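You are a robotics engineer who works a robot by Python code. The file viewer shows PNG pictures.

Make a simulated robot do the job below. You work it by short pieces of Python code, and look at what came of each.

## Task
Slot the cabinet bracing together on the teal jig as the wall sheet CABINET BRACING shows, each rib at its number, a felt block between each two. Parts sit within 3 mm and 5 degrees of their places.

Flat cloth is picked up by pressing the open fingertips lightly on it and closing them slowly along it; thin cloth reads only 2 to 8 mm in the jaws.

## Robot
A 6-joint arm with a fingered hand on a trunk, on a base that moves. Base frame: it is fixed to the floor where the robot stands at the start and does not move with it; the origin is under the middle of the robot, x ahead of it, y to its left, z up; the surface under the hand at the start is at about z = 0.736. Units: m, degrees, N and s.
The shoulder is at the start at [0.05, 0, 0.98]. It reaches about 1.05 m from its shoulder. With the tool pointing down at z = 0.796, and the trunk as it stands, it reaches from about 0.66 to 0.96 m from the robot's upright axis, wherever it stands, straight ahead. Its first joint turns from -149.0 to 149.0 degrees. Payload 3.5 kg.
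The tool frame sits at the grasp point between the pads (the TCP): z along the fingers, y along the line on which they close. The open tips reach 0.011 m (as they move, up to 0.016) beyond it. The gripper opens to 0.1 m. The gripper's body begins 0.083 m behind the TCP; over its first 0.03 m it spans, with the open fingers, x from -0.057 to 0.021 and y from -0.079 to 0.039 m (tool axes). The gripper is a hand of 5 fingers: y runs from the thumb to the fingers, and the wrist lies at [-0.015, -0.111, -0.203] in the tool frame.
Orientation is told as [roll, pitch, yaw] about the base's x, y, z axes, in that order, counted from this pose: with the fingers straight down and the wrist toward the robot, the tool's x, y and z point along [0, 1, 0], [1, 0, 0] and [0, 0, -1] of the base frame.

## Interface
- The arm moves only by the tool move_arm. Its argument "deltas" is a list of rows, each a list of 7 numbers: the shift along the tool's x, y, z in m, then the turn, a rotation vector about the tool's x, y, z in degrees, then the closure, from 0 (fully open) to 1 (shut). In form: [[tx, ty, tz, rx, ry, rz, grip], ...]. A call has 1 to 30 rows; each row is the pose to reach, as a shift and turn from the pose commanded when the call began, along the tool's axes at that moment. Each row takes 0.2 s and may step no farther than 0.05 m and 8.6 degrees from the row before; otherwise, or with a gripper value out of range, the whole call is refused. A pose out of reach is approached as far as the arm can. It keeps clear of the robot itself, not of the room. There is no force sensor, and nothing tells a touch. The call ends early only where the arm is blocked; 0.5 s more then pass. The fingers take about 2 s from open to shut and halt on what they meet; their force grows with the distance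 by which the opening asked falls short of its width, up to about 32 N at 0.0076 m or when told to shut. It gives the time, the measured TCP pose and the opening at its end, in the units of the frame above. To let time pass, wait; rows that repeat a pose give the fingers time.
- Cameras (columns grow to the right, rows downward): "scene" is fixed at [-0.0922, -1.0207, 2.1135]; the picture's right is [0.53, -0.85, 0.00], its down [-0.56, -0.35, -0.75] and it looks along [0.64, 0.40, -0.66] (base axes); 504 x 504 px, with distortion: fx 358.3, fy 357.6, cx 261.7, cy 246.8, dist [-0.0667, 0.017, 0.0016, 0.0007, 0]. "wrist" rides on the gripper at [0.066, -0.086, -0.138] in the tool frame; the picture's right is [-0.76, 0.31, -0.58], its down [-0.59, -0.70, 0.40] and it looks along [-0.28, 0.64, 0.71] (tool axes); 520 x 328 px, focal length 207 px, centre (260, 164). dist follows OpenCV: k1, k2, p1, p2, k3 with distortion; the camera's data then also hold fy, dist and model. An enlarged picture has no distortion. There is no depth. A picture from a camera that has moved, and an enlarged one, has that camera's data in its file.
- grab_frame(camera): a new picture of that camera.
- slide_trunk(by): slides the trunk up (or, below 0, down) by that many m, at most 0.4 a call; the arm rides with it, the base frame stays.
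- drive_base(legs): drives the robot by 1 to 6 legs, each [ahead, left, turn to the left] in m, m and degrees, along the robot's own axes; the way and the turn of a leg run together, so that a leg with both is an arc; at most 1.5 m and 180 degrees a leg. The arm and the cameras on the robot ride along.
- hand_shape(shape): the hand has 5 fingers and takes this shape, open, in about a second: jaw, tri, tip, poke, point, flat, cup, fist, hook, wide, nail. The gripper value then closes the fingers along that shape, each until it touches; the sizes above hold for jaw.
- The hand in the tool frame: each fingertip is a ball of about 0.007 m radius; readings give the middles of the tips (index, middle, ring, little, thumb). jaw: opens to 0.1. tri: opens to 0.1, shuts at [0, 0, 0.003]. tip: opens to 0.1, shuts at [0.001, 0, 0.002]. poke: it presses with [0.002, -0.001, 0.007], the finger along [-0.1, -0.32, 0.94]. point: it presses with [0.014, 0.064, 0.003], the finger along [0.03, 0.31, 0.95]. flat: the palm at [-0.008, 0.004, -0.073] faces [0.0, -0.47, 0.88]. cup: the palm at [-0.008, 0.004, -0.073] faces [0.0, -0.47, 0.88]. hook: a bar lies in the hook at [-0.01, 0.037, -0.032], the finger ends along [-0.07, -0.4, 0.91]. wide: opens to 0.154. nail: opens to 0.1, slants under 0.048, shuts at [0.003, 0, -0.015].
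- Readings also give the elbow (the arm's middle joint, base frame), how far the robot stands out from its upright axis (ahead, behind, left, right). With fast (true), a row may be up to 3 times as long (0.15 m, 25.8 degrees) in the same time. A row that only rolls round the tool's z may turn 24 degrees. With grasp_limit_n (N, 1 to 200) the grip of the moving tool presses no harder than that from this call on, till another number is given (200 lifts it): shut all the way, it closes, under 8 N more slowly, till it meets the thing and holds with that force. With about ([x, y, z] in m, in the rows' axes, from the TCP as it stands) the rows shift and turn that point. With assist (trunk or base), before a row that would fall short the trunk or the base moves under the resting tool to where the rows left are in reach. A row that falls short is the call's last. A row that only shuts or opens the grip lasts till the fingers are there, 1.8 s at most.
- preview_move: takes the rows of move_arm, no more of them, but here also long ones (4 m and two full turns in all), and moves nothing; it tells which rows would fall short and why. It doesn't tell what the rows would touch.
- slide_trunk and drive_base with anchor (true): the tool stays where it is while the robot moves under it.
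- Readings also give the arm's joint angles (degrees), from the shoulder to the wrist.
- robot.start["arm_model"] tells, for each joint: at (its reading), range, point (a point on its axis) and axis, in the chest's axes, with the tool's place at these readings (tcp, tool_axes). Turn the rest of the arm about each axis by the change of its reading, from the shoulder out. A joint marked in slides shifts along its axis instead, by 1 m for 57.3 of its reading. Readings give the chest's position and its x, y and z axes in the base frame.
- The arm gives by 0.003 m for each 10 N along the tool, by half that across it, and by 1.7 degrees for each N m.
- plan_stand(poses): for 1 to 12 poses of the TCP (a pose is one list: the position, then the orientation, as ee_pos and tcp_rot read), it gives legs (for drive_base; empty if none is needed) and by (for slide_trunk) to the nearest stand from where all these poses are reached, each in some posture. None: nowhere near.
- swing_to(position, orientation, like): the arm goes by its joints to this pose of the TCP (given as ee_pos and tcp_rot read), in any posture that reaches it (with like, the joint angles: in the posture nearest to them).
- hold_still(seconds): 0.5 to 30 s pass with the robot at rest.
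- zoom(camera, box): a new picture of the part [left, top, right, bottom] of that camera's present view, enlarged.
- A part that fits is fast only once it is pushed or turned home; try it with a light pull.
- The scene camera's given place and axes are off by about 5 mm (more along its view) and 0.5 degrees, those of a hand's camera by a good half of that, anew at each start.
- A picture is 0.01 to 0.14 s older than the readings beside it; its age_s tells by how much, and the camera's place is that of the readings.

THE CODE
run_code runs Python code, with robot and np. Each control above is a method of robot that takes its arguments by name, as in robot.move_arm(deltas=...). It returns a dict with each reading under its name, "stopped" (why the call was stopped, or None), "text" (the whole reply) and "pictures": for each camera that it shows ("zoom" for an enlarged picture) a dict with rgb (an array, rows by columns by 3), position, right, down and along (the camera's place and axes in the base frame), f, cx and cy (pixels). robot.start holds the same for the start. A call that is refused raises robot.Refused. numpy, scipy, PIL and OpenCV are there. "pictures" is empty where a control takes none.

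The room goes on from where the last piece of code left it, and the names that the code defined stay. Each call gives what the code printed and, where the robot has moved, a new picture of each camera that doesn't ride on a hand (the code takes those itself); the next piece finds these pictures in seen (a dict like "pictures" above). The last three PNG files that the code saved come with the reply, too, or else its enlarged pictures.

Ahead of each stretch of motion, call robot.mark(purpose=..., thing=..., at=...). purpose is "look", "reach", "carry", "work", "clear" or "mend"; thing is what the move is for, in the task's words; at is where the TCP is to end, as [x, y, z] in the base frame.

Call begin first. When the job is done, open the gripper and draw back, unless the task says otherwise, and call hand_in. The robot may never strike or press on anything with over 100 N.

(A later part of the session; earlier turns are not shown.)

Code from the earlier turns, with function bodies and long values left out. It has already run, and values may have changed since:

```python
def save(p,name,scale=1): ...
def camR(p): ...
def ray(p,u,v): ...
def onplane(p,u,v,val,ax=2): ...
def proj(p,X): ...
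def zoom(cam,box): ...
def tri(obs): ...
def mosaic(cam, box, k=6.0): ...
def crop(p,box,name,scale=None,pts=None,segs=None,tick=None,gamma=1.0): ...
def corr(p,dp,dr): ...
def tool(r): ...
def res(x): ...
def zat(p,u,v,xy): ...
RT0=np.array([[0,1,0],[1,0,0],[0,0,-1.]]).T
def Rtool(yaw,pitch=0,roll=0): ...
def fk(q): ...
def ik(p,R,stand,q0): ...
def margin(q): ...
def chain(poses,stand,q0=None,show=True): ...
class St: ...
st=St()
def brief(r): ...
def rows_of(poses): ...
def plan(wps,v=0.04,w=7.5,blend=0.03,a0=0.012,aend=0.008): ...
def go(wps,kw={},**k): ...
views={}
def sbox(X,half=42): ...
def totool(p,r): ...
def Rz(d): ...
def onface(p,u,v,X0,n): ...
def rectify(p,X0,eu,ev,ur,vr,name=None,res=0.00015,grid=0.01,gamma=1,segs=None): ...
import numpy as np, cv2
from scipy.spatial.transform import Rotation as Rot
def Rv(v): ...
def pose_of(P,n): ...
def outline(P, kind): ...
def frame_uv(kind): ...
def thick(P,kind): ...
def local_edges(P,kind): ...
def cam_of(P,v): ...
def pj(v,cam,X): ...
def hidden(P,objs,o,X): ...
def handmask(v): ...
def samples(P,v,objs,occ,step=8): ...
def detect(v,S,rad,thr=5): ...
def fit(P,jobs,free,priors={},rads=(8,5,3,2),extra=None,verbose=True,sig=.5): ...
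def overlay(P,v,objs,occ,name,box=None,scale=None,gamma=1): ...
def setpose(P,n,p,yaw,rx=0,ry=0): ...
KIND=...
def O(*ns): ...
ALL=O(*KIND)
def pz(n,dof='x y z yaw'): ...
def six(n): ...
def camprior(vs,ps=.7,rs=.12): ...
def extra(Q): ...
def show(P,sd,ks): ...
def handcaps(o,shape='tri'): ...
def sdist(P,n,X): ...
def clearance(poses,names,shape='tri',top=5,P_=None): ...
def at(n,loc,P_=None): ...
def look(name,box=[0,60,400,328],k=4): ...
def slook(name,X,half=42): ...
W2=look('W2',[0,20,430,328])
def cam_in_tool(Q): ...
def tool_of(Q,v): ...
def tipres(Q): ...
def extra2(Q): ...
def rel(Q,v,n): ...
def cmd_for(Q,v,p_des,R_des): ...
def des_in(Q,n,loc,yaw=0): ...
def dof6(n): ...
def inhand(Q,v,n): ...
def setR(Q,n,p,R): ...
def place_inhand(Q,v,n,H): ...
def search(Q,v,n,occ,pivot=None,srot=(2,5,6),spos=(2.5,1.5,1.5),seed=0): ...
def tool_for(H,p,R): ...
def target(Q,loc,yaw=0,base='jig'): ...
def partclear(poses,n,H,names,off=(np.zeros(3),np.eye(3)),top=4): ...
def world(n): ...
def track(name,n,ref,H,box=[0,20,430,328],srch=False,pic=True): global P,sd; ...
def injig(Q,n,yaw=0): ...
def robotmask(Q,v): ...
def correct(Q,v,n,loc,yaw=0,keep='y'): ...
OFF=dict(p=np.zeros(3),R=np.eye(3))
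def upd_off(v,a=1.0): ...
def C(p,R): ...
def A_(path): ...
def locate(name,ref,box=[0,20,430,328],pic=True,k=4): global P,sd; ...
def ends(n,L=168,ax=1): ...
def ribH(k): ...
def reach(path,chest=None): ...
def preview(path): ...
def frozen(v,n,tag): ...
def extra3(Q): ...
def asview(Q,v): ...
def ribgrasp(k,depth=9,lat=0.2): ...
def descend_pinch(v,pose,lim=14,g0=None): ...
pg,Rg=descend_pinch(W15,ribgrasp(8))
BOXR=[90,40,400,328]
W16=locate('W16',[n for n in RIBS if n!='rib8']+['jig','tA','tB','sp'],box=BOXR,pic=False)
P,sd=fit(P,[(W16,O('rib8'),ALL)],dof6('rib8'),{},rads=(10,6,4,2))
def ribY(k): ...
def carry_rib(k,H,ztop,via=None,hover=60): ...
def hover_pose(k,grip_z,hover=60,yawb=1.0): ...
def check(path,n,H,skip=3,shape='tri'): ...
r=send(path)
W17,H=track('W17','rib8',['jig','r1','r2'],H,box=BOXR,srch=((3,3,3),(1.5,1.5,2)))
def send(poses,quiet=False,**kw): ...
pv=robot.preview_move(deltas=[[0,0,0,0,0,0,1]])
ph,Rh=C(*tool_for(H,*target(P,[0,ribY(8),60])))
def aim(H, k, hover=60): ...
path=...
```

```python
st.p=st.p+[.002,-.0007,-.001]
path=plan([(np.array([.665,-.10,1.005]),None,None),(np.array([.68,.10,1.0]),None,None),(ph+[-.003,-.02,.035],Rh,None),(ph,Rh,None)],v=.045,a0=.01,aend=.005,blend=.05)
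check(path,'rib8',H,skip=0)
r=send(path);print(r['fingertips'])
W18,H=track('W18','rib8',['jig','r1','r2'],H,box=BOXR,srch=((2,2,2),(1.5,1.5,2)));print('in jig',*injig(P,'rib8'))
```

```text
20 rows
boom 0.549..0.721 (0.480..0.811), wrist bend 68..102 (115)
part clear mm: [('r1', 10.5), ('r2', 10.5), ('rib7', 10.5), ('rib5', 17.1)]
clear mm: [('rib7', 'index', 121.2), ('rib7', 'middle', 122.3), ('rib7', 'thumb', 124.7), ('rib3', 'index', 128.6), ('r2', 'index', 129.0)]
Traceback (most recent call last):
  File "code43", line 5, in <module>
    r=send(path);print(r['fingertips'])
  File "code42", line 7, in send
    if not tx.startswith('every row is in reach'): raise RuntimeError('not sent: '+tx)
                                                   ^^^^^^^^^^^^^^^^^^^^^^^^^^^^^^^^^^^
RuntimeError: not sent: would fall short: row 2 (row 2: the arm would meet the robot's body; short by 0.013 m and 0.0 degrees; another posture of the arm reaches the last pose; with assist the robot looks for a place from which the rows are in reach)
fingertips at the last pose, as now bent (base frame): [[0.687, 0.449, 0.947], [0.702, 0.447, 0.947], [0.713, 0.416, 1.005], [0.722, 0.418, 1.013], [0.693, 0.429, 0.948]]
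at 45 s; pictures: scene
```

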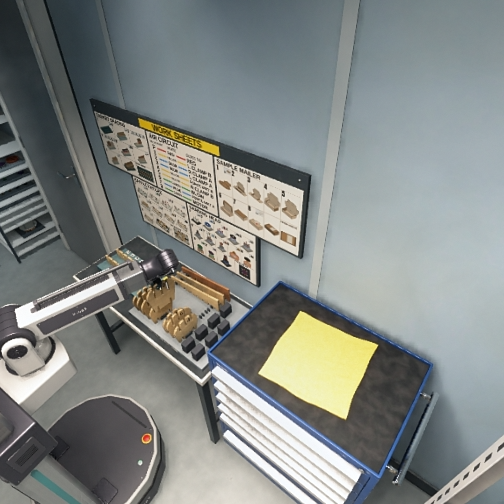

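```python
def probe(poses):
    tx=robot.preview_move(deltas=[[float(x) for x in row] for row in rows_of(poses)])['text'].split('\n')[0]
    return 'ok' if tx.startswith('every') else tx[18:130]
stand=lambda: (st.r['chest position'][0],st.r['chest position'][1],st.r['robot x, y, heading'][2],st.r['chest position'][2])
for nm,d,yw in [('+x',(.03,0,0),0),('+x6',(.06,0,0),0),('-x',(-.03,0,0),0),('+y',(0,.03,0),0),('-y',(0,-.03,0),0),('-z',(0,0,-.03),0),('+z',(0,0,.03),0),('+z6',(0,0,.06),0),('yaw+',(0,0,0),8),('yaw-',(0,0,0),-8),('yaw--',(0,0,0),-20),('+x-z',(.03,0,-.01),0),('+x+y',(.03,.01,0),0)]:
    ps=[(st.p+np.array(d)*s,Rz(yw*s)@st.R,1) for s in (.25,.5,.75,1)]
    print(nm,ik(ps[-1][0],ps[-1][1],stand(),st.r['joint angles']).round(1),probe(ps))
```

```text
+x [  22.8   92.7    0.     5.    35.7 -101.7 -101.8] row 2, 3, 4 (row 2: the arm would meet the robot's body; short by 0.009 m and 0.0 degrees; no clear posture reac
+x6 [  21.7   92.6    0.     6.6   35.8 -101.  -100.9] row 1, 2, 3, 4 (row 1: the arm would meet the robot's body; short by 0.006 m and 0.0 degrees; no clear posture r
-x [  25.4   93.     0.     1.9   35.4 -103.5 -103.8] ok
+y [  21.1   92.9    0.     2.8   35.9 -100.9 -100.2] row 1, 2, 3, 4 (row 1: the arm would meet the robot's body; short by 0.006 m and 0.0 degrees; no clear posture r
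-y [  26.9   92.8    0.     4.2   35.2 -104.2 -105.2] ok
-z [  24.1   89.6    0.     3.4   35.2 -100.  -104.6] ok
+z [  24.1   96.     0.     3.6   36.  -105.1 -100.8] row 1, 2, 3, 4 (row 1: the arm would meet the robot's body; short by 0.008 m and 0.0 degrees; no clear posture r
+z6 [  24.1   99.1    0.     3.8   36.6 -107.7  -98.9] row 1, 2, 3, 4 (row 1: the arm would meet the robot's body; short by 0.016 m and 0.0 degrees; no clear posture r
yaw+ [  23.3   92.8    0.     4.2   34.4 -106.7 -108.9] ok
yaw- [ 24.7  92.9   0.    2.6  36.3 -98.3 -96.6] row 2, 3, 4 (row 2: the arm would meet the robot's body; short by 0.001 m and 4.0 degrees; no clear posture reac
yaw-- [ 25.2  93.    0.    1.3  36.6 -91.6 -87.3] row 1, 2, 3, 4 (row 1: the arm would meet the robot's body; short by 0.001 m and 5.0 degrees; no clear posture r
+x-z [  22.8   91.7    0.     5.    35.6 -100.9 -102.4] ok
+x+y [  21.9   92.7    0.     4.8   35.8 -101.2 -101. ] row 1, 2, 3, 4 (row 1: the arm would meet the robot's body; short by 0.004 m and 0.0 degrees; no clear posture r
at 45 s; pictures: scene
```

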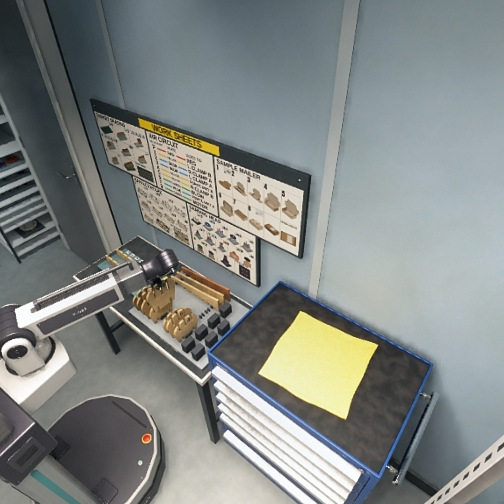

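```python
path=plan([(np.array([.675,-.105,0.985]),None,None),(np.array([.685,.10,.985]),None,None),(ph+[-.002,-.02,.03],Rh,None),(ph,Rh,None)],v=.045,a0=.01,aend=.005,blend=.04)
check(path,'rib8',H,skip=0)
r=send(path);print(r['fingertips'])
W18,H=track('W18','rib8',['jig','r1','r2'],H,box=BOXR,srch=((2,2,2),(1.5,1.5,2)));print('in jig',*injig(P,'rib8'))
```

```text
20 rows
boom 0.549..0.721 (0.480..0.811), wrist bend 68..102 (115)
part clear mm: [('rib7', 9.7), ('r1', 10.5), ('r2', 10.5), ('rib5', 13.4)]
clear mm: [('rib7', 'index', 109.7), ('rib7', 'thumb', 114.6), ('rib7', 'middle', 118.0), ('rib5', 'index', 118.9), ('rib3', 'index', 122.2)]
t 49.7 pos [0.6933, 0.4383, 0.9526] rot [-1.3, -0.8, 84.7] w 0.0051 q [-26.5, 87.4, 0.0, 13.8, 33.5, -68.1, -66.0] chest [-0.0007, 0.0017, 1.1882] stopped None
   meas-cmd mm [-0.   0.1  2.6] deg [-0.15  0.05 -0.05]
[[0.0086, 0.0096, 0.0028], [-0.0078, 0.0087, 0.0038], [-0.0234, -0.0199, -0.0549], [-0.0311, -0.0171, -0.0614], [0.0002, -0.0101, 0.0017]]
W18/jig 156/156 med 0.11 in 100%; W18/r1 83/84 med 0.21 in 89%; W18/r2 108/109 med 0.26 in 92%
vW18.0 0.11(0.34), vW18.1 1.20(0.49), vW18.2 -0.10(0.35), vW18.3 0.21(0.09), vW18.4 0.16(0.07), vW18.5 0.01(0.05)
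search 0.9205760142696806
W18/rib8 116/116 med 0.19 in 93%
tool in part [-16.7429   0.6338 129.779 ] [-1.8978 -1.0129 92.1445]
in jig [ -1.6537 146.8495  62.5079] [ 0.0783  0.5878 -0.13  ]
at 50 s; pictures: scene, z1.png
```

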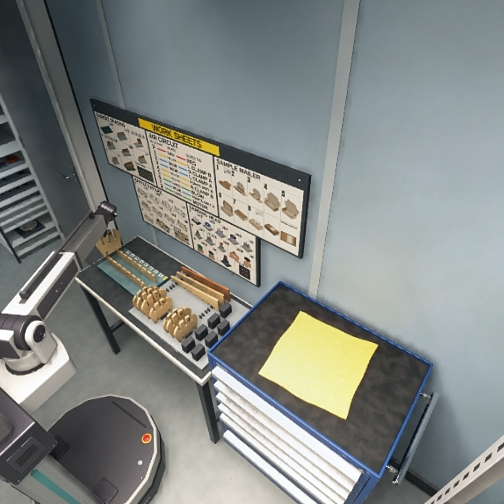

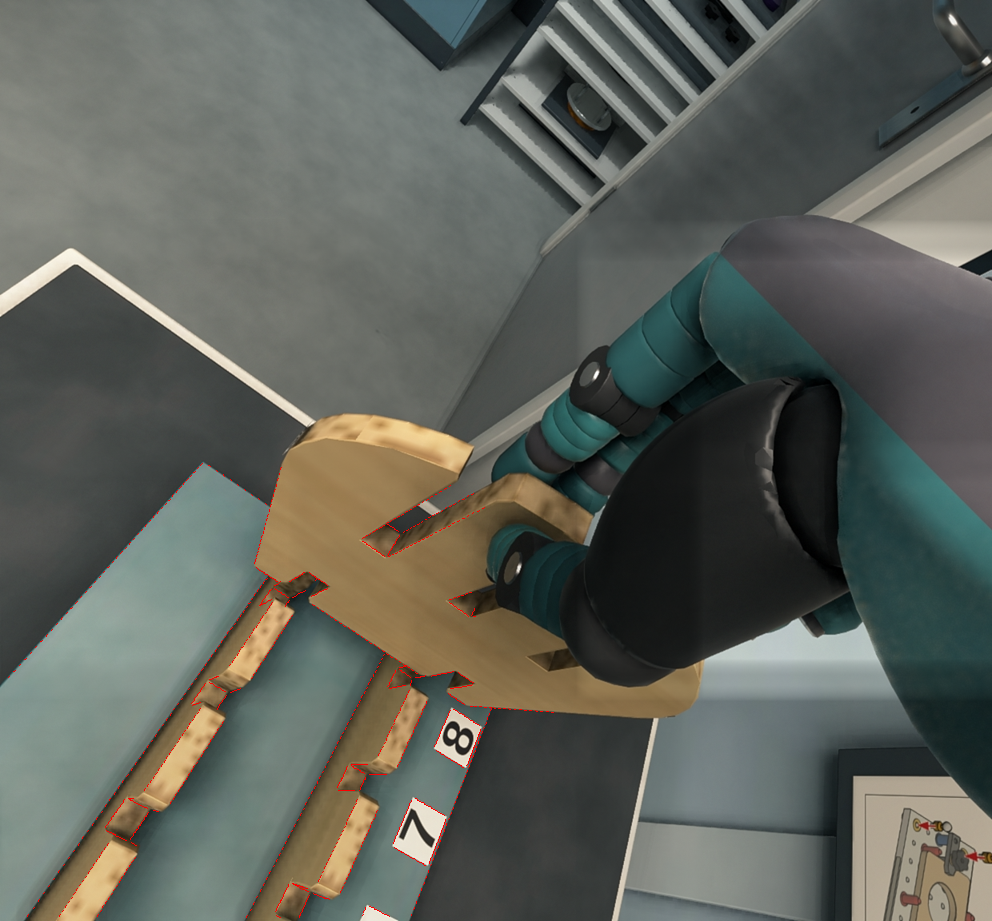

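```python
def lower(v,n,xy,zs,keep='x',yaw=0):
    ps=[(*correct(P,v,n,[xy[0],xy[1],z],yaw=yaw,keep=keep),st.g) for z in zs]
    return send(ps)
r=lower(W18,'rib8',(0.1,146.9),[57,51,44,36,29,24,20,16])
W19,H=track('W19','rib8',['jig','r1','r2'],H,box=BOXR,srch=((1,1,1),(1,1,3)));print('in jig',*injig(P,'rib8'))
```

```text
t 51.7 pos [0.6949, 0.4392, 0.9079] rot [-1.7, -1.1, 84.6] w 0.0056 q [-26.6, 83.8, 0.0, 14.0, 34.5, -64.5, -68.5] chest [-0.0012, 0.0012, 1.1883] stopped None
   meas-cmd mm [1.1 1.1 4.5] deg [ 0.19  0.2  -0.29]
W19/jig 136/140 med 0.27 in 99%; W19/r1 82/83 med 0.36 in 88%; W19/r2 106/108 med 0.30 in 92%
vW19.0 0.55(0.28), vW19.1 1.41(0.39), vW19.2 -0.99(0.26), vW19.3 0.28(0.08), vW19.4 0.07(0.07), vW19.5 0.20(0.05)
search 0.8505980853925235
W19/rib8 105/106 med 0.18 in 91%
tool in part [-18.3595   1.5597 122.0544] [-3.2777 -0.5675 95.8443]
in jig [ -0.9697 147.8472  25.7144] [ 0.7595  1.6343 -3.8076]
at 52 s; pictures: scene, z1.png
```

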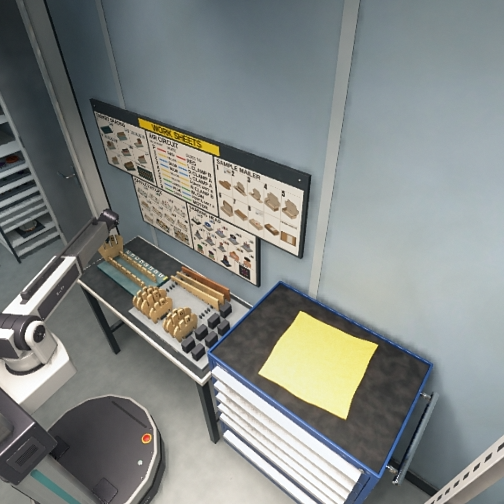

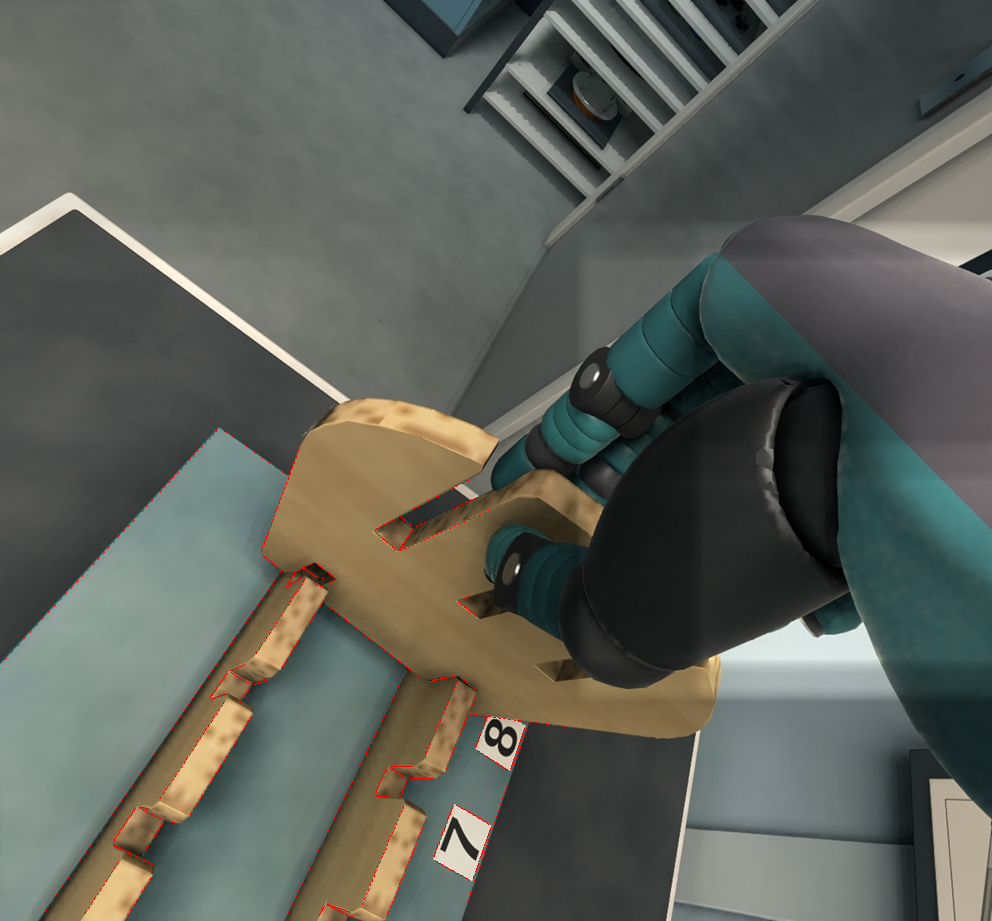

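```python
print(r['fingertips'])
V=look('W20',[160,200,260,275],6)
for i in range(6): P['vW20.%d'%i]=P['vW19.%d'%i]
overlay(P,V,O('rib8','r1','r2'),ALL,'z1.png',box=[60,60,560,400],gamma=.7)
crop(V,[60,60,560,400],'z2.png',tick=0,gamma=.6)
S20=slook('S20',at('jig',[0,147,60]),42);robotmask(P,S20)
u=pj(S20,cam_of(P,S20),at('rib8',[0,0,50])[None])[0]
overlay(P,S20,O('rib8','r1','r2'),ALL,'z3.png',box=[u[0]-110,u[1]-100,u[0]+110,u[1]+100])
```

```text
[[0.0078, 0.0102, 0.0032], [-0.0096, 0.0054, 0.0016], [-0.0234, -0.0199, -0.0549], [-0.0311, -0.0171, -0.0614], [0.0002, -0.0101, 0.0017]]
at 52 s; pictures: z1.png, z2.png, z3.png
```

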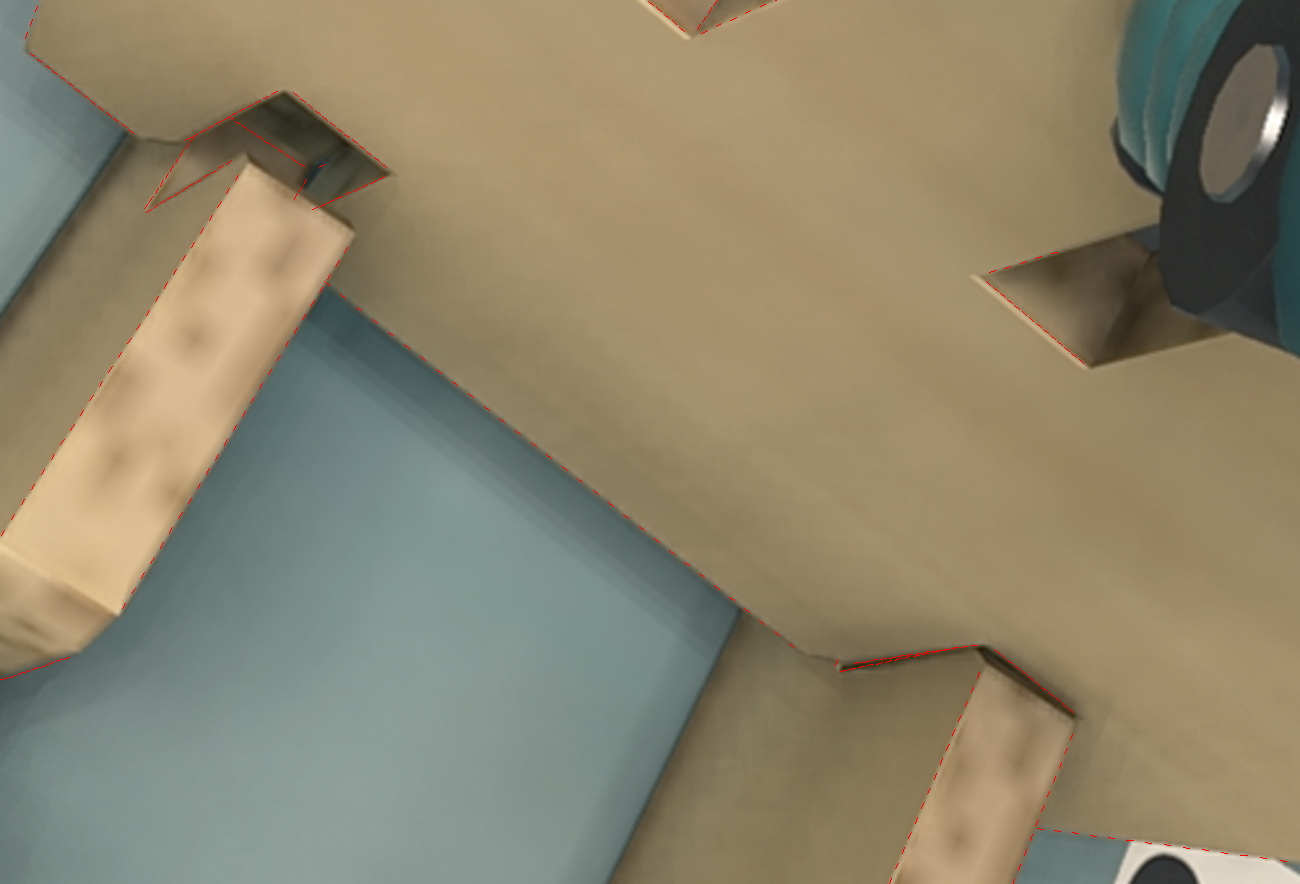

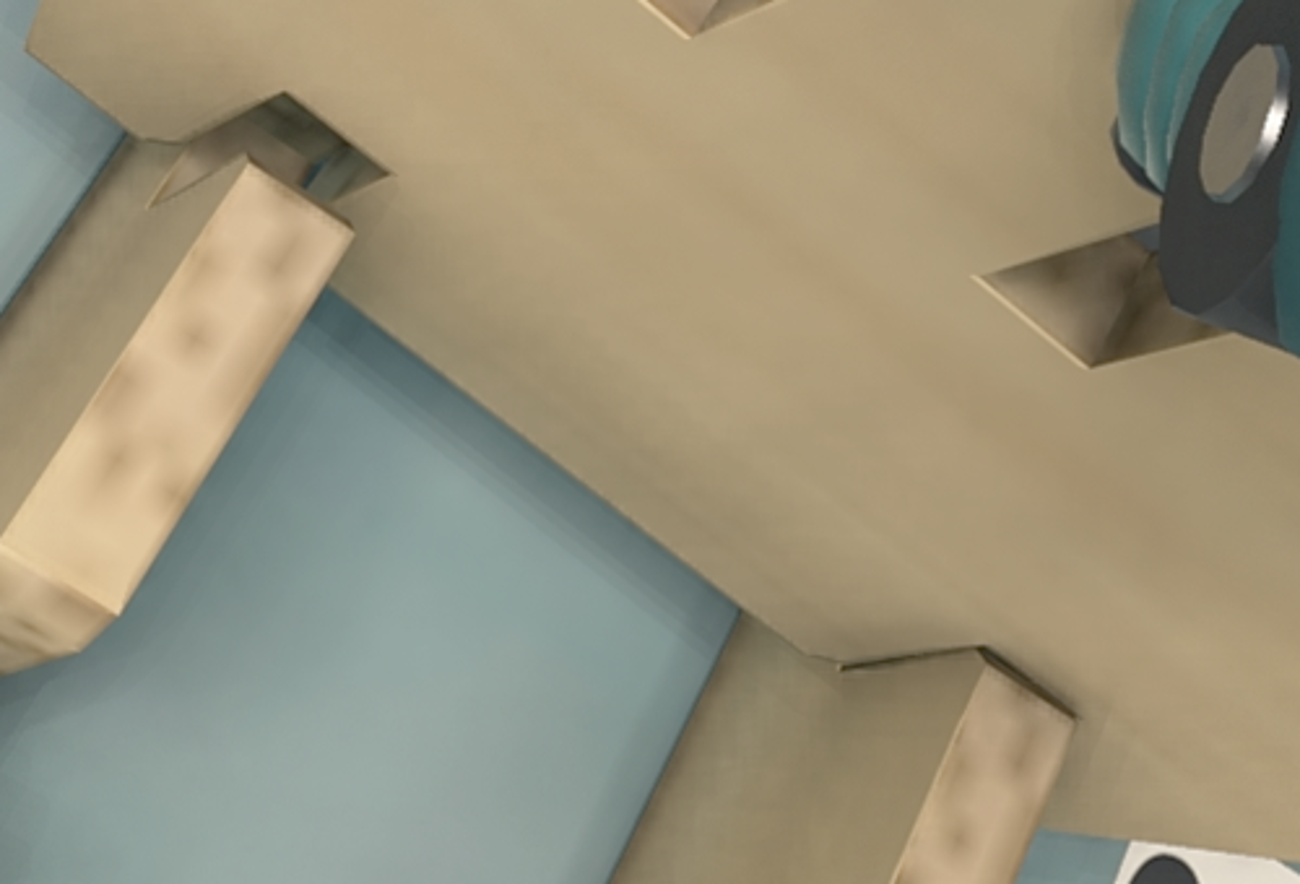

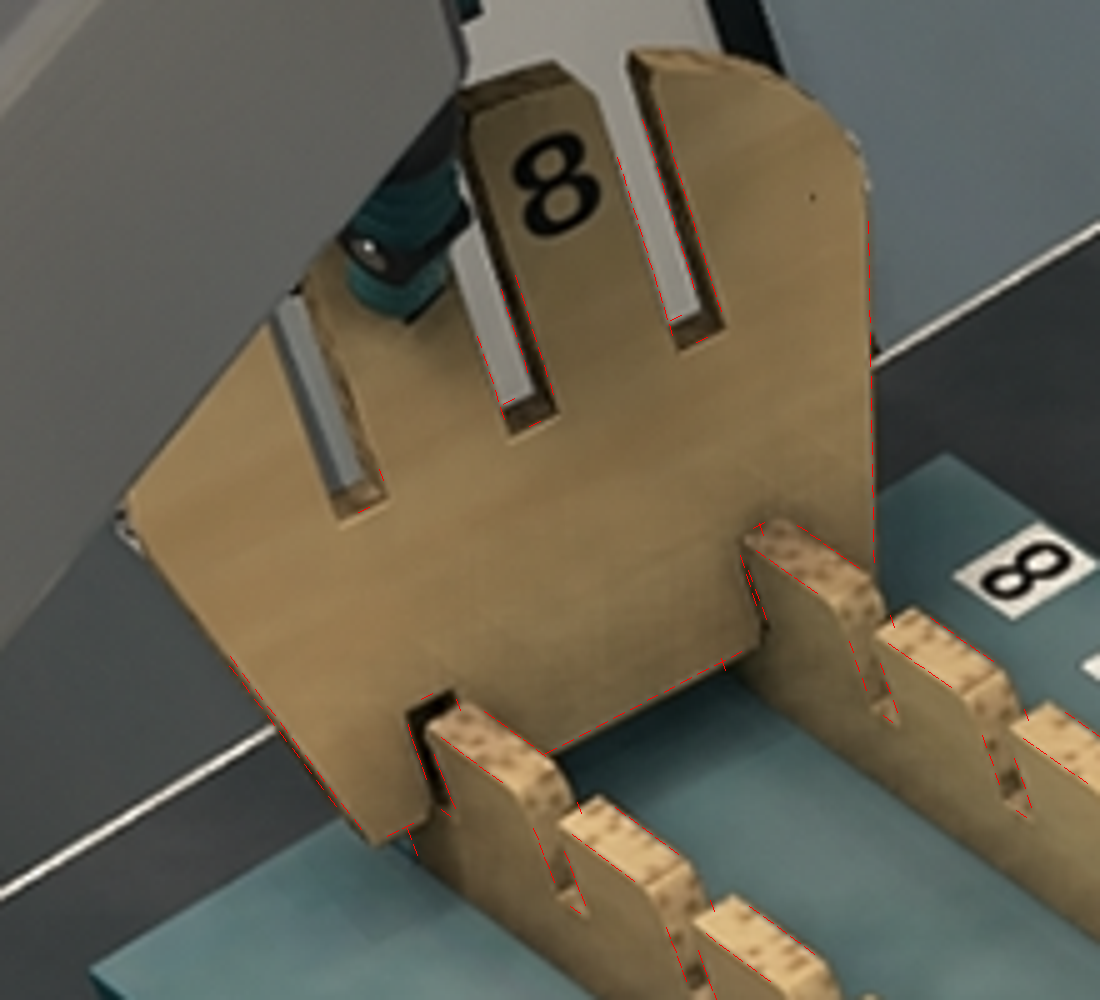

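```python
for nm in ['W1','W2','W3','W4','W6','W7','W8','W9','W10','W11','W12','W13','W14','W15','W16','W18','W19']:
    v=views[nm];Q=dict(P)
    if nm in('W3','W4','W7','W8','W9','W11','W12','W14'):
        ref={'W3':['tA','tB','sp','rib3','rib7','rib8x','rib5'],'W4':['jig','sp','tB','rib3','rib7','rib5','rib2'],'W11':['tA','tB','sp']}.get(nm,['jig'])
        ref=[n for n in ref if n in KIND]
        Q,_=fit(P,[(v,O(*ref),O(*ref))],six('v'+nm),{k:(0,1.5 if i<3 else .15) for i,k in enumerate(six('v'+nm))},rads=(8,4,2),verbose=False)
    pa,Ra=tool_of(Q,v);pc,Rc=v['cmd'];pm,Rm=tool(v['r'])
    print(nm.ljust(4),'cmd',(pc*1000).round(1),'act-cmd',((pa-pc)*1000).round(1),np.degrees(Rot.from_matrix(Ra@Rc.T).as_rotvec()).round(2),' read-act',((pm-pa)*1000).round(1),np.degrees(Rot.from_matrix(Rm@Ra.T).as_rotvec()).round(2))
Q=dict(P);p,R=pose_of(P,'r1t');rectify(asview(P,W2),p-R[:,0]*P['T']/2000,R[:,1],R[:,2],(.09,.175),(.0,.062),'z1.png',res=.00007,segs=outline(P,'rail')[:,:2]/1000,grid=.005)
p,R=pose_of(P,'rib8');rectify(asview(P,V),p-R[:,1]*P['T']/2000,R[:,0],R[:,2],(-.056,.056),(-.004,.035),'z2.png',res=.00008,segs=outline(P,'rib8')[:,:2]/1000,grid=.005)
```

```text
W1   cmd [652. 170. 955.] act-cmd [ 0.9 -0.6 -0.5] [-0.01 -0.28  0.17]  read-act [ 0.1 -0.5  0.5] [ 0.08 -0.03  0.03]
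W2   cmd [667.7 -96.  844. ] act-cmd [ 1.2 -1.3  0.9] [ 0.04 -0.34 -0.09]  read-act [ 0.2  0.4 -0.1] [0.03 0.03 0.01]
W3   cmd [666.  -95.  810.7] act-cmd [ 1.9 -1.8  0.6] [-0.07 -0.31 -0.18]  read-act [-0.8 -0.  -0.3] [ 0.02  0.2  -0.  ]
W4   cmd [670.  -75.  895.7] act-cmd [ 1.8 -1.6 -0.4] [-0.21 -0.31 -0.2 ]  read-act [ 0.3  0.7 -1. ] [0.16 0.21 0.02]
W6   cmd [722.3 288.1 826.8] act-cmd [ 0.8 -0.9  2.2] [ 0.19  0.21 -0.14]  read-act [-0.1 -0.2 -0.1] [ 0.09  0.27 -0.02]
W7   cmd [725.9 288.3 818.8] act-cmd [ 1.3 -0.5  0.1] [ 0.13 -0.14  0.12]  read-act [ 0.2 -0.5  0.2] [0.04 0.09 0.04]
W8   cmd [725.3 289.9 810.7] act-cmd [ 1.4 -0.4  2.7] [-0.11 -0.32 -0.12]  read-act [ 0.   0.4 -0.4] [0.08 0.06 0.03]
W9   cmd [725.1 291.  807.4] act-cmd [ 0.9 -1.6  2.8] [-0.11 -0.34 -0.03]  read-act [-0.  -0.2 -0.7] [0.13 0.11 0.06]
W10  cmd [ 704.8 -100.7  838.5] act-cmd [ 2.6 -2.2 -1.4] [ 0.02  0.01 -0.12]  read-act [-1.   0.2 -0. ] [0.01 0.11 0.03]
W11  cmd [ 704.  -100.5  812. ] act-cmd [ 2.5 -2.6 -1.5] [ 0.15  0.31 -0.07]  read-act [-0.8 -0.5 -1. ] [-0.02  0.13  0.05]
W12  cmd [656.3 295.1 820.7] act-cmd [ 0.5 -0.5 -0.1] [-0.08 -0.19  0.11]  read-act [ 0.1  0.1 -0.5] [0.12 0.17 0.05]
W13  cmd [656.9 296.  816.2] act-cmd [-0.1 -0.2 -0.1] [ 0.27 -0.12  0.16]  read-act [-1.1  0.1 -0.7] [ 0.09  0.24 -0.  ]
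W14  cmd [657.7 295.3 804. ] act-cmd [ 2.2 -0.9  0.3] [ 0.28 -0.12  0.23]  read-act [-0.8  0.  -1.3] [0.03 0.13 0.1 ]
W15  cmd [ 536.6 -105.4  921.1] act-cmd [-0.6 -0.5  0.7] [0.4  0.03 0.11]  read-act [ 0.2 -1.3 -0.6] [-0.17  0.09 -0.02]
W16  cmd [ 538.2 -108.1  889.6] act-cmd [-0.1 -1.1 -0.1] [ 0.34 -0.06 -0.04]  read-act [0.4 1.1 0.6] [-0.13  0.22  0.15]
W18  cmd [693.3 438.2 950. ] act-cmd [-0.6 -0.8  2.5] [ 0.16  0.   -0.02]  read-act [0.6 1.  0.1] [-0.31  0.04 -0.03]
W19  cmd [693.8 438.1 903.4] act-cmd [0.4 0.5 4.9] [ 0.58  0.14 -0.16]  read-act [ 0.8  0.6 -0.4] [-0.38  0.06 -0.13]
at 52 s; pictures: z1.png, z2.png
```

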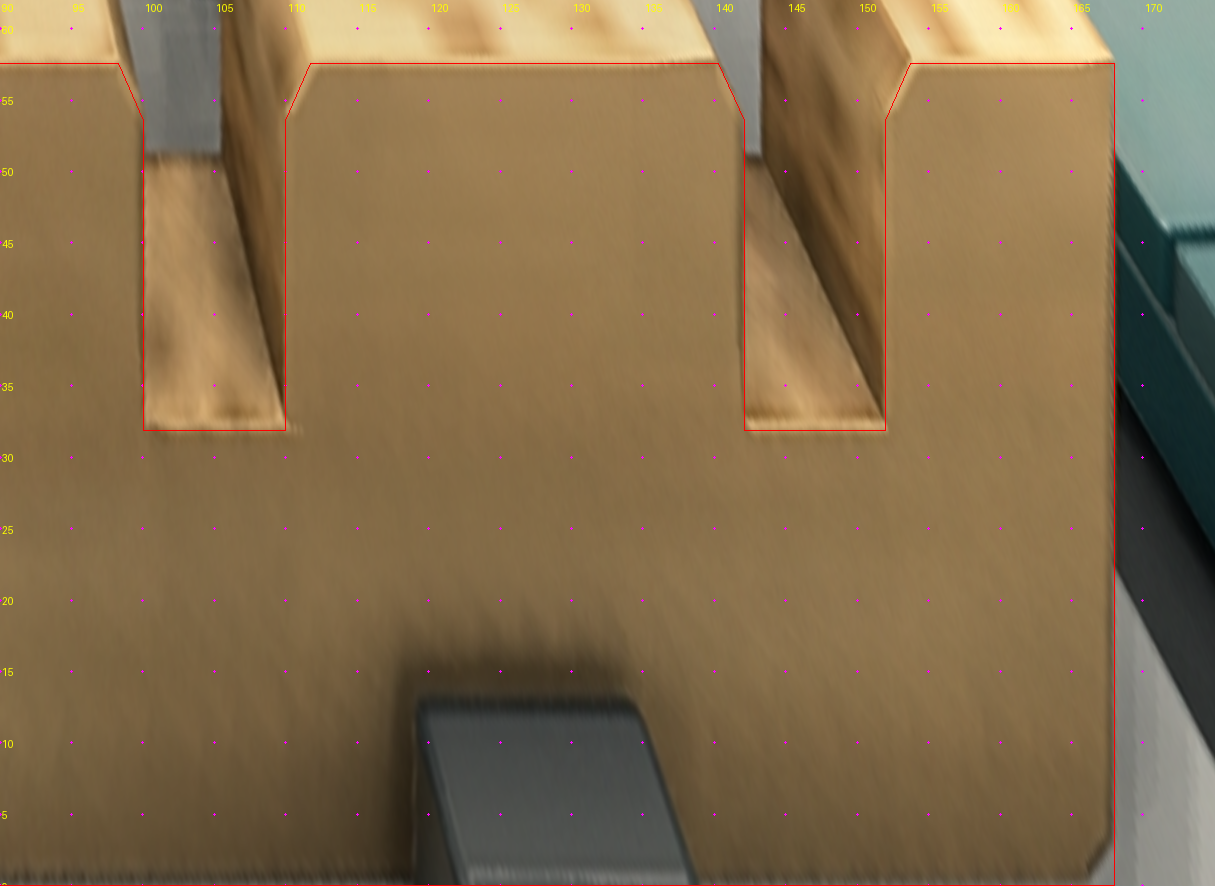

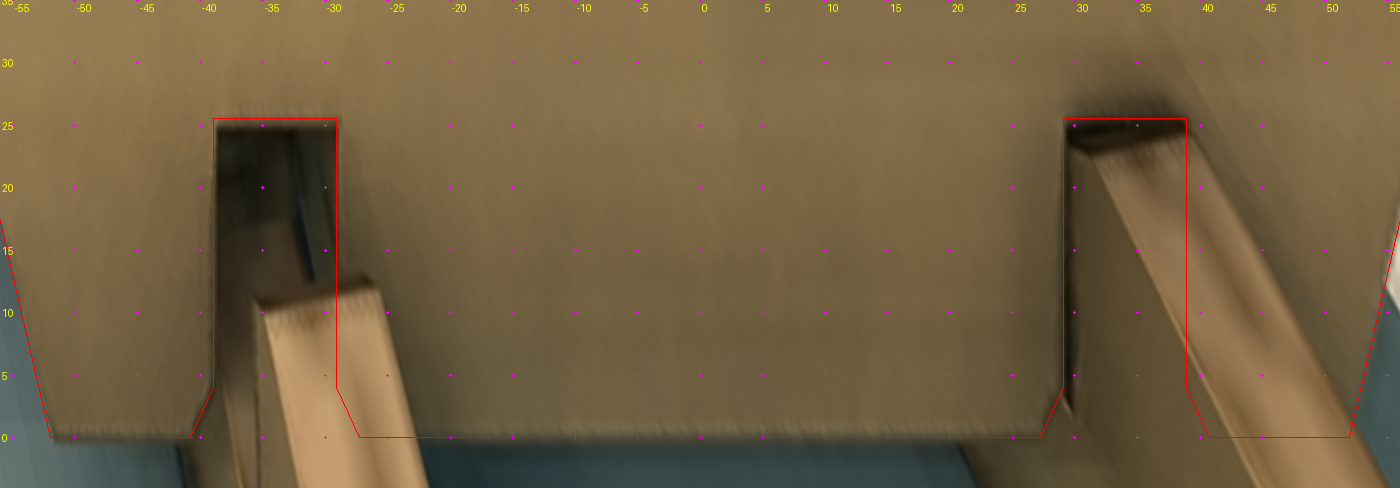

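```python
robot.mark(purpose='mend',thing='rib 8',at=(st.p+[0,0,.006]).round(4).tolist())
p1,R1=correct(P,W19,'rib8',[0.1,146.9,32],keep='x')
print(p1-st.p)
r=send([(st.p+[0,0,.005],st.R,1),(p1,R1,1)]);print(r['fingertips'])
W21,H=track('W21','rib8',['jig','r1','r2'],H,box=BOXR,srch=((1,1,2),(1,1,2)));print('in jig',*injig(P,'rib8'));ends('rib8',34,0)
```

```text
[-0.0027 -0.0016  0.0058]
t 52.6 pos [0.692, 0.4368, 0.9079] rot [-3.5, -1.0, 88.9] w 0.0086 q [-26.5, 84.0, 0.0, 13.9, 35.0, -65.8, -72.9] chest [-0.0007, 0.0017, 1.1882] stopped None
   meas-cmd mm [ 0.9  0.3 -1.3] deg [0.24 0.04 0.18]
[[0.0099, 0.0092, 0.0032], [-0.0096, 0.0071, 0.002], [-0.0234, -0.0199, -0.0549], [-0.0311, -0.0171, -0.0614], [-0.0002, -0.009, 0.0025]]
W21/jig 143/143 med 0.14 in 100%; W21/r1 83/83 med 0.35 in 90%; W21/r2 111/112 med 0.46 in 86%
vW21.0 -0.02(0.29), vW21.1 1.50(0.37), vW21.2 0.08(0.26), vW21.3 0.21(0.08), vW21.4 0.11(0.06), vW21.5 0.26(0.05)
search 0.8749761384550501
W21/rib8 106/106 med 0.19 in 90%
tool in part [-18.4336   0.7015 122.9529] [-4.7087 -0.774  96.9334]
in jig [ -2.4922 147.2762  26.0185] [ 0.4711  1.3766 -0.8559]
ends [array([-36.5, 147.8,  26.8]), array([ 31.5, 146.8,  25.2])]
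at 53 s; pictures: scene, z1.png
```

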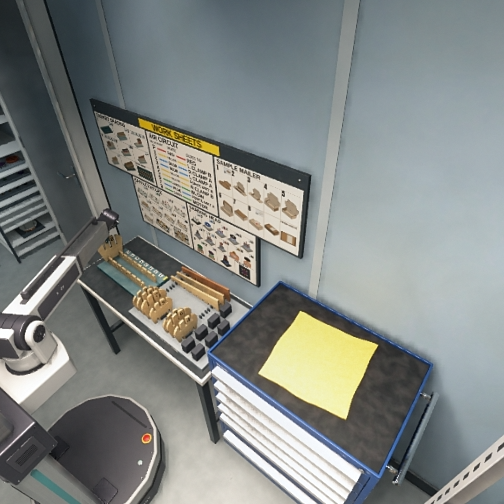

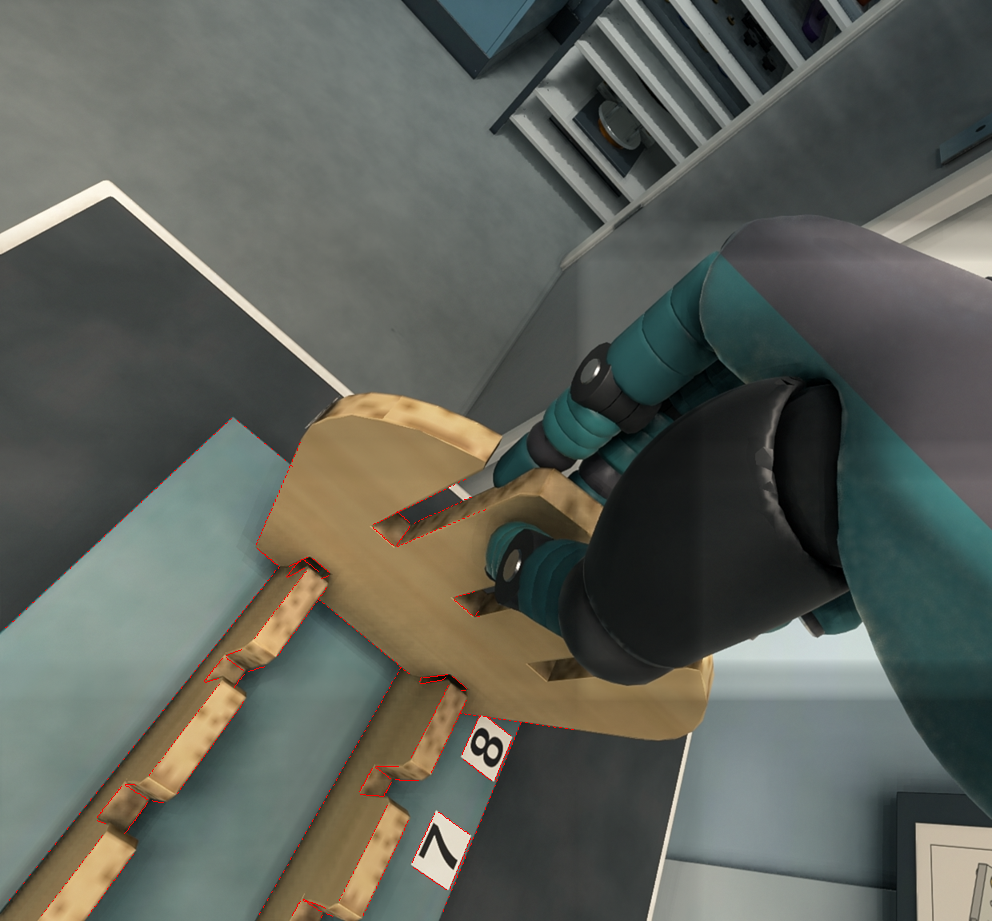

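```python
p1,R1=correct(P,W21,'rib8',[0.1,147,29],keep='x')
print(p1-st.p)
r=send([(p1,R1,1)]);print(r['fingertips'])
W22,H=track('W22','rib8',['jig','r1','r2'],H,box=BOXR,srch=((1,1,2),(1,1,2)));print('in jig',*injig(P,'rib8'));ends('rib8',34,0)
```

```text
[-0.0004 -0.0005  0.0026]
t 53.4 pos [0.691, 0.4361, 0.9126] rot [-4.8, -0.6, 89.3] w 0.0065 q [-26.7, 84.2, 0.0, 13.7, 34.3, -65.2, -73.6] chest [-0.0007, 0.0018, 1.1882] stopped None
   meas-cmd mm [0.3 0.1 0.9] deg [ 0.01  0.11 -0.29]
[[0.0078, 0.0109, 0.0031], [-0.0096, 0.0071, 0.002], [-0.0234, -0.0199, -0.0549], [-0.0311, -0.0171, -0.0614], [-0.0002, -0.009, 0.0025]]
W22/jig 140/140 med 0.18 in 100%; W22/r1 85/85 med 0.35 in 92%; W22/r2 113/115 med 0.48 in 84%
vW22.0 0.88(0.30), vW22.1 1.95(0.36), vW22.2 0.34(0.26), vW22.3 0.39(0.07), vW22.4 0.14(0.06), vW22.5 0.16(0.05)
search 0.8632766413766654
W22/rib8 110/110 med 0.18 in 94%
tool in part [-18.5713   0.6642 123.0768] [-5.013  -0.0369 97.2675]
in jig [ -1.0378 146.9029  28.6675] [ 1.0483  0.396  -0.6368]
ends [array([-35. , 147.3,  28.9]), array([ 33. , 146.5,  28.4])]
at 53 s; pictures: scene, z1.png
```

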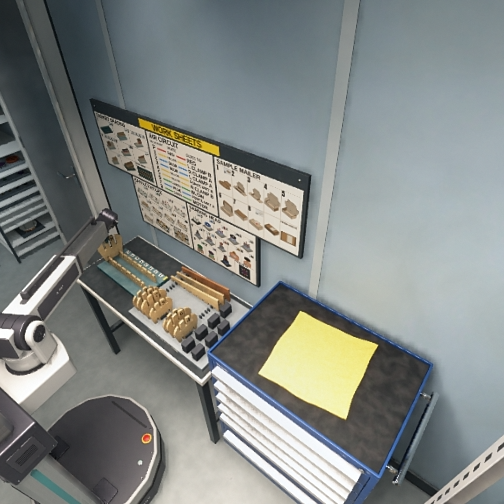

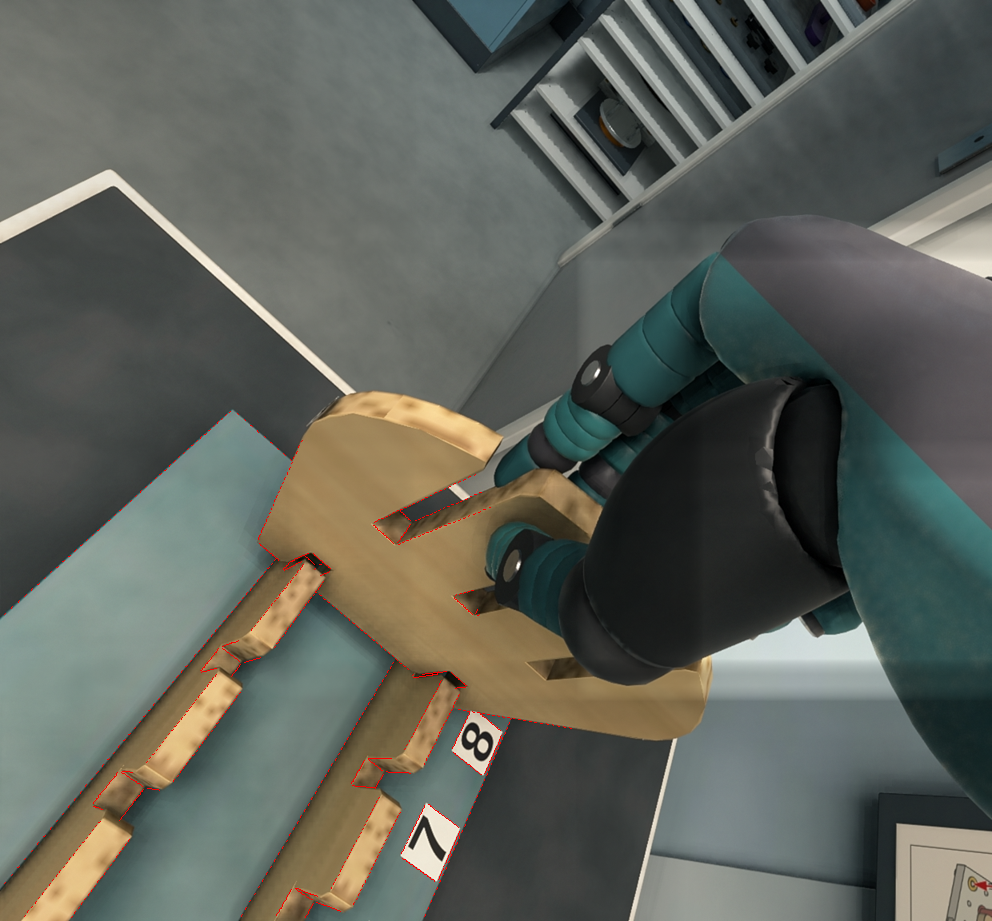

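```python
def shift(v,n,loc,yaw=0):
    pos,e=injig(P,n,yaw);p,R=pose_of(P,'jig');return v['cmd'][0]+R@(np.array(loc,float)-pos)/1000,v['cmd'][1]
robot.mark(purpose='work',thing='rib 8',at=(st.p-[0,0,.029]).round(4).tolist())
r=send([(*shift(W22,'rib8',[0,147,z]),1) for z in (26,23,20,17)]);print(r['fingertips'])
W23,H=track('W23','rib8',['jig','r1','r2'],H,box=BOXR,srch=((1,1,2),(1,1,2)));print('in jig',*injig(P,'rib8'));ends('rib8',34,0)
```

```text
t 54.4 pos [0.6918, 0.4368, 0.9016] rot [-4.8, -0.6, 89.3] w 0.0064 q [-26.7, 83.4, 0.0, 13.8, 34.5, -64.5, -74.1] chest [-0.0007, 0.0018, 1.1882] stopped None
   meas-cmd mm [0.1 0.8 1.5] deg [ 0.01  0.11 -0.29]
[[0.0078, 0.0109, 0.0031], [-0.0092, 0.0072, 0.0032], [-0.0234, -0.0199, -0.0549], [-0.0311, -0.0171, -0.0614], [-0.0002, -0.009, 0.0025]]
W23/jig 139/140 med 0.21 in 100%; W23/r1 87/89 med 0.44 in 85%; W23/r2 114/114 med 0.55 in 87%
vW23.0 0.26(0.28), vW23.1 1.71(0.34), vW23.2 0.12(0.23), vW23.3 0.41(0.07), vW23.4 0.06(0.06), vW23.5 0.22(0.05)
search 0.8080823573934274
W23/rib8 100/100 med 0.13 in 90%
tool in part [-18.4637   0.7187 122.9623] [-5.2121 -0.3572 96.3256]
in jig [ -0.7984 147.0619  18.5785] [0.8042 0.5744 0.3052]
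ends [array([-34.8, 146.9,  18.9]), array([ 33.2, 147.2,  18.2])]
at 54 s; pictures: scene, z1.png
```

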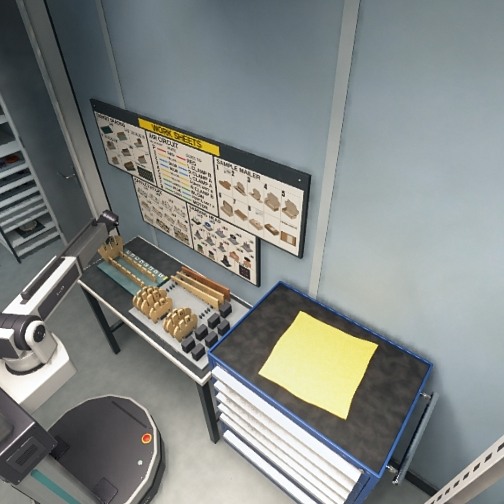

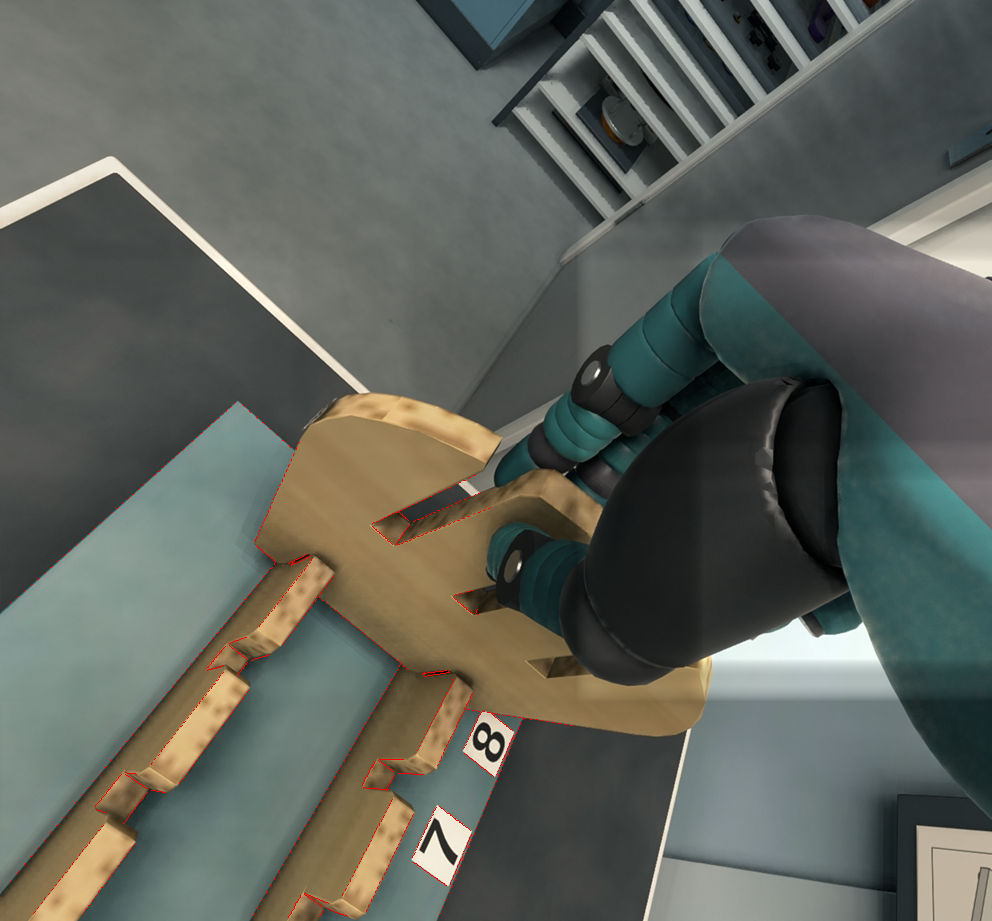

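```python
r=send([(*shift(W23,'rib8',[0,147,z]),1) for z in (13,7,2,-1.5)]);print(r['fingertips'])
W24,H=track('W24','rib8',['jig','r1','r2'],H,box=BOXR,srch=((1,1,2),(1,1,2)));print('in jig',*injig(P,'rib8'));ends('rib8',34,0)
```

```text
t 55.5 pos [0.6909, 0.437, 0.8838] rot [-4.8, -0.7, 89.3] w 0.0066 q [-26.7, 81.9, 0.0, 13.9, 35.1, -63.3, -75.1] chest [-0.0018, 0.0016, 1.1873] stopped None
   meas-cmd mm [-1.6  1.2  3.8] deg [ 0.11  0.11 -0.29]
[[0.0071, 0.0106, 0.0026], [-0.0092, 0.0072, 0.0032], [-0.0234, -0.0199, -0.0549], [-0.0311, -0.0171, -0.0614], [-0.0009, -0.0091, 0.0017]]
W24/jig 138/138 med 0.26 in 99%; W24/r1 79/81 med 0.60 in 80%; W24/r2 114/115 med 0.38 in 92%
vW24.0 0.43(0.24), vW24.1 0.62(0.29), vW24.2 -0.07(0.20), vW24.3 0.45(0.07), vW24.4 -0.03(0.06), vW24.5 0.31(0.05)
search 0.7263103923499123
W24/rib8 94/94 med 0.22 in 81%
tool in part [-19.1457   0.2276 122.4158] [-5.061  -0.658  95.8882]
in jig [ -0.6744 146.9174   1.1405] [0.5884 0.4404 0.6453]
ends [array([-34.7, 146.5,   1.4]), array([ 33.3, 147.3,   0.9])]
at 56 s; pictures: scene, z1.png
```

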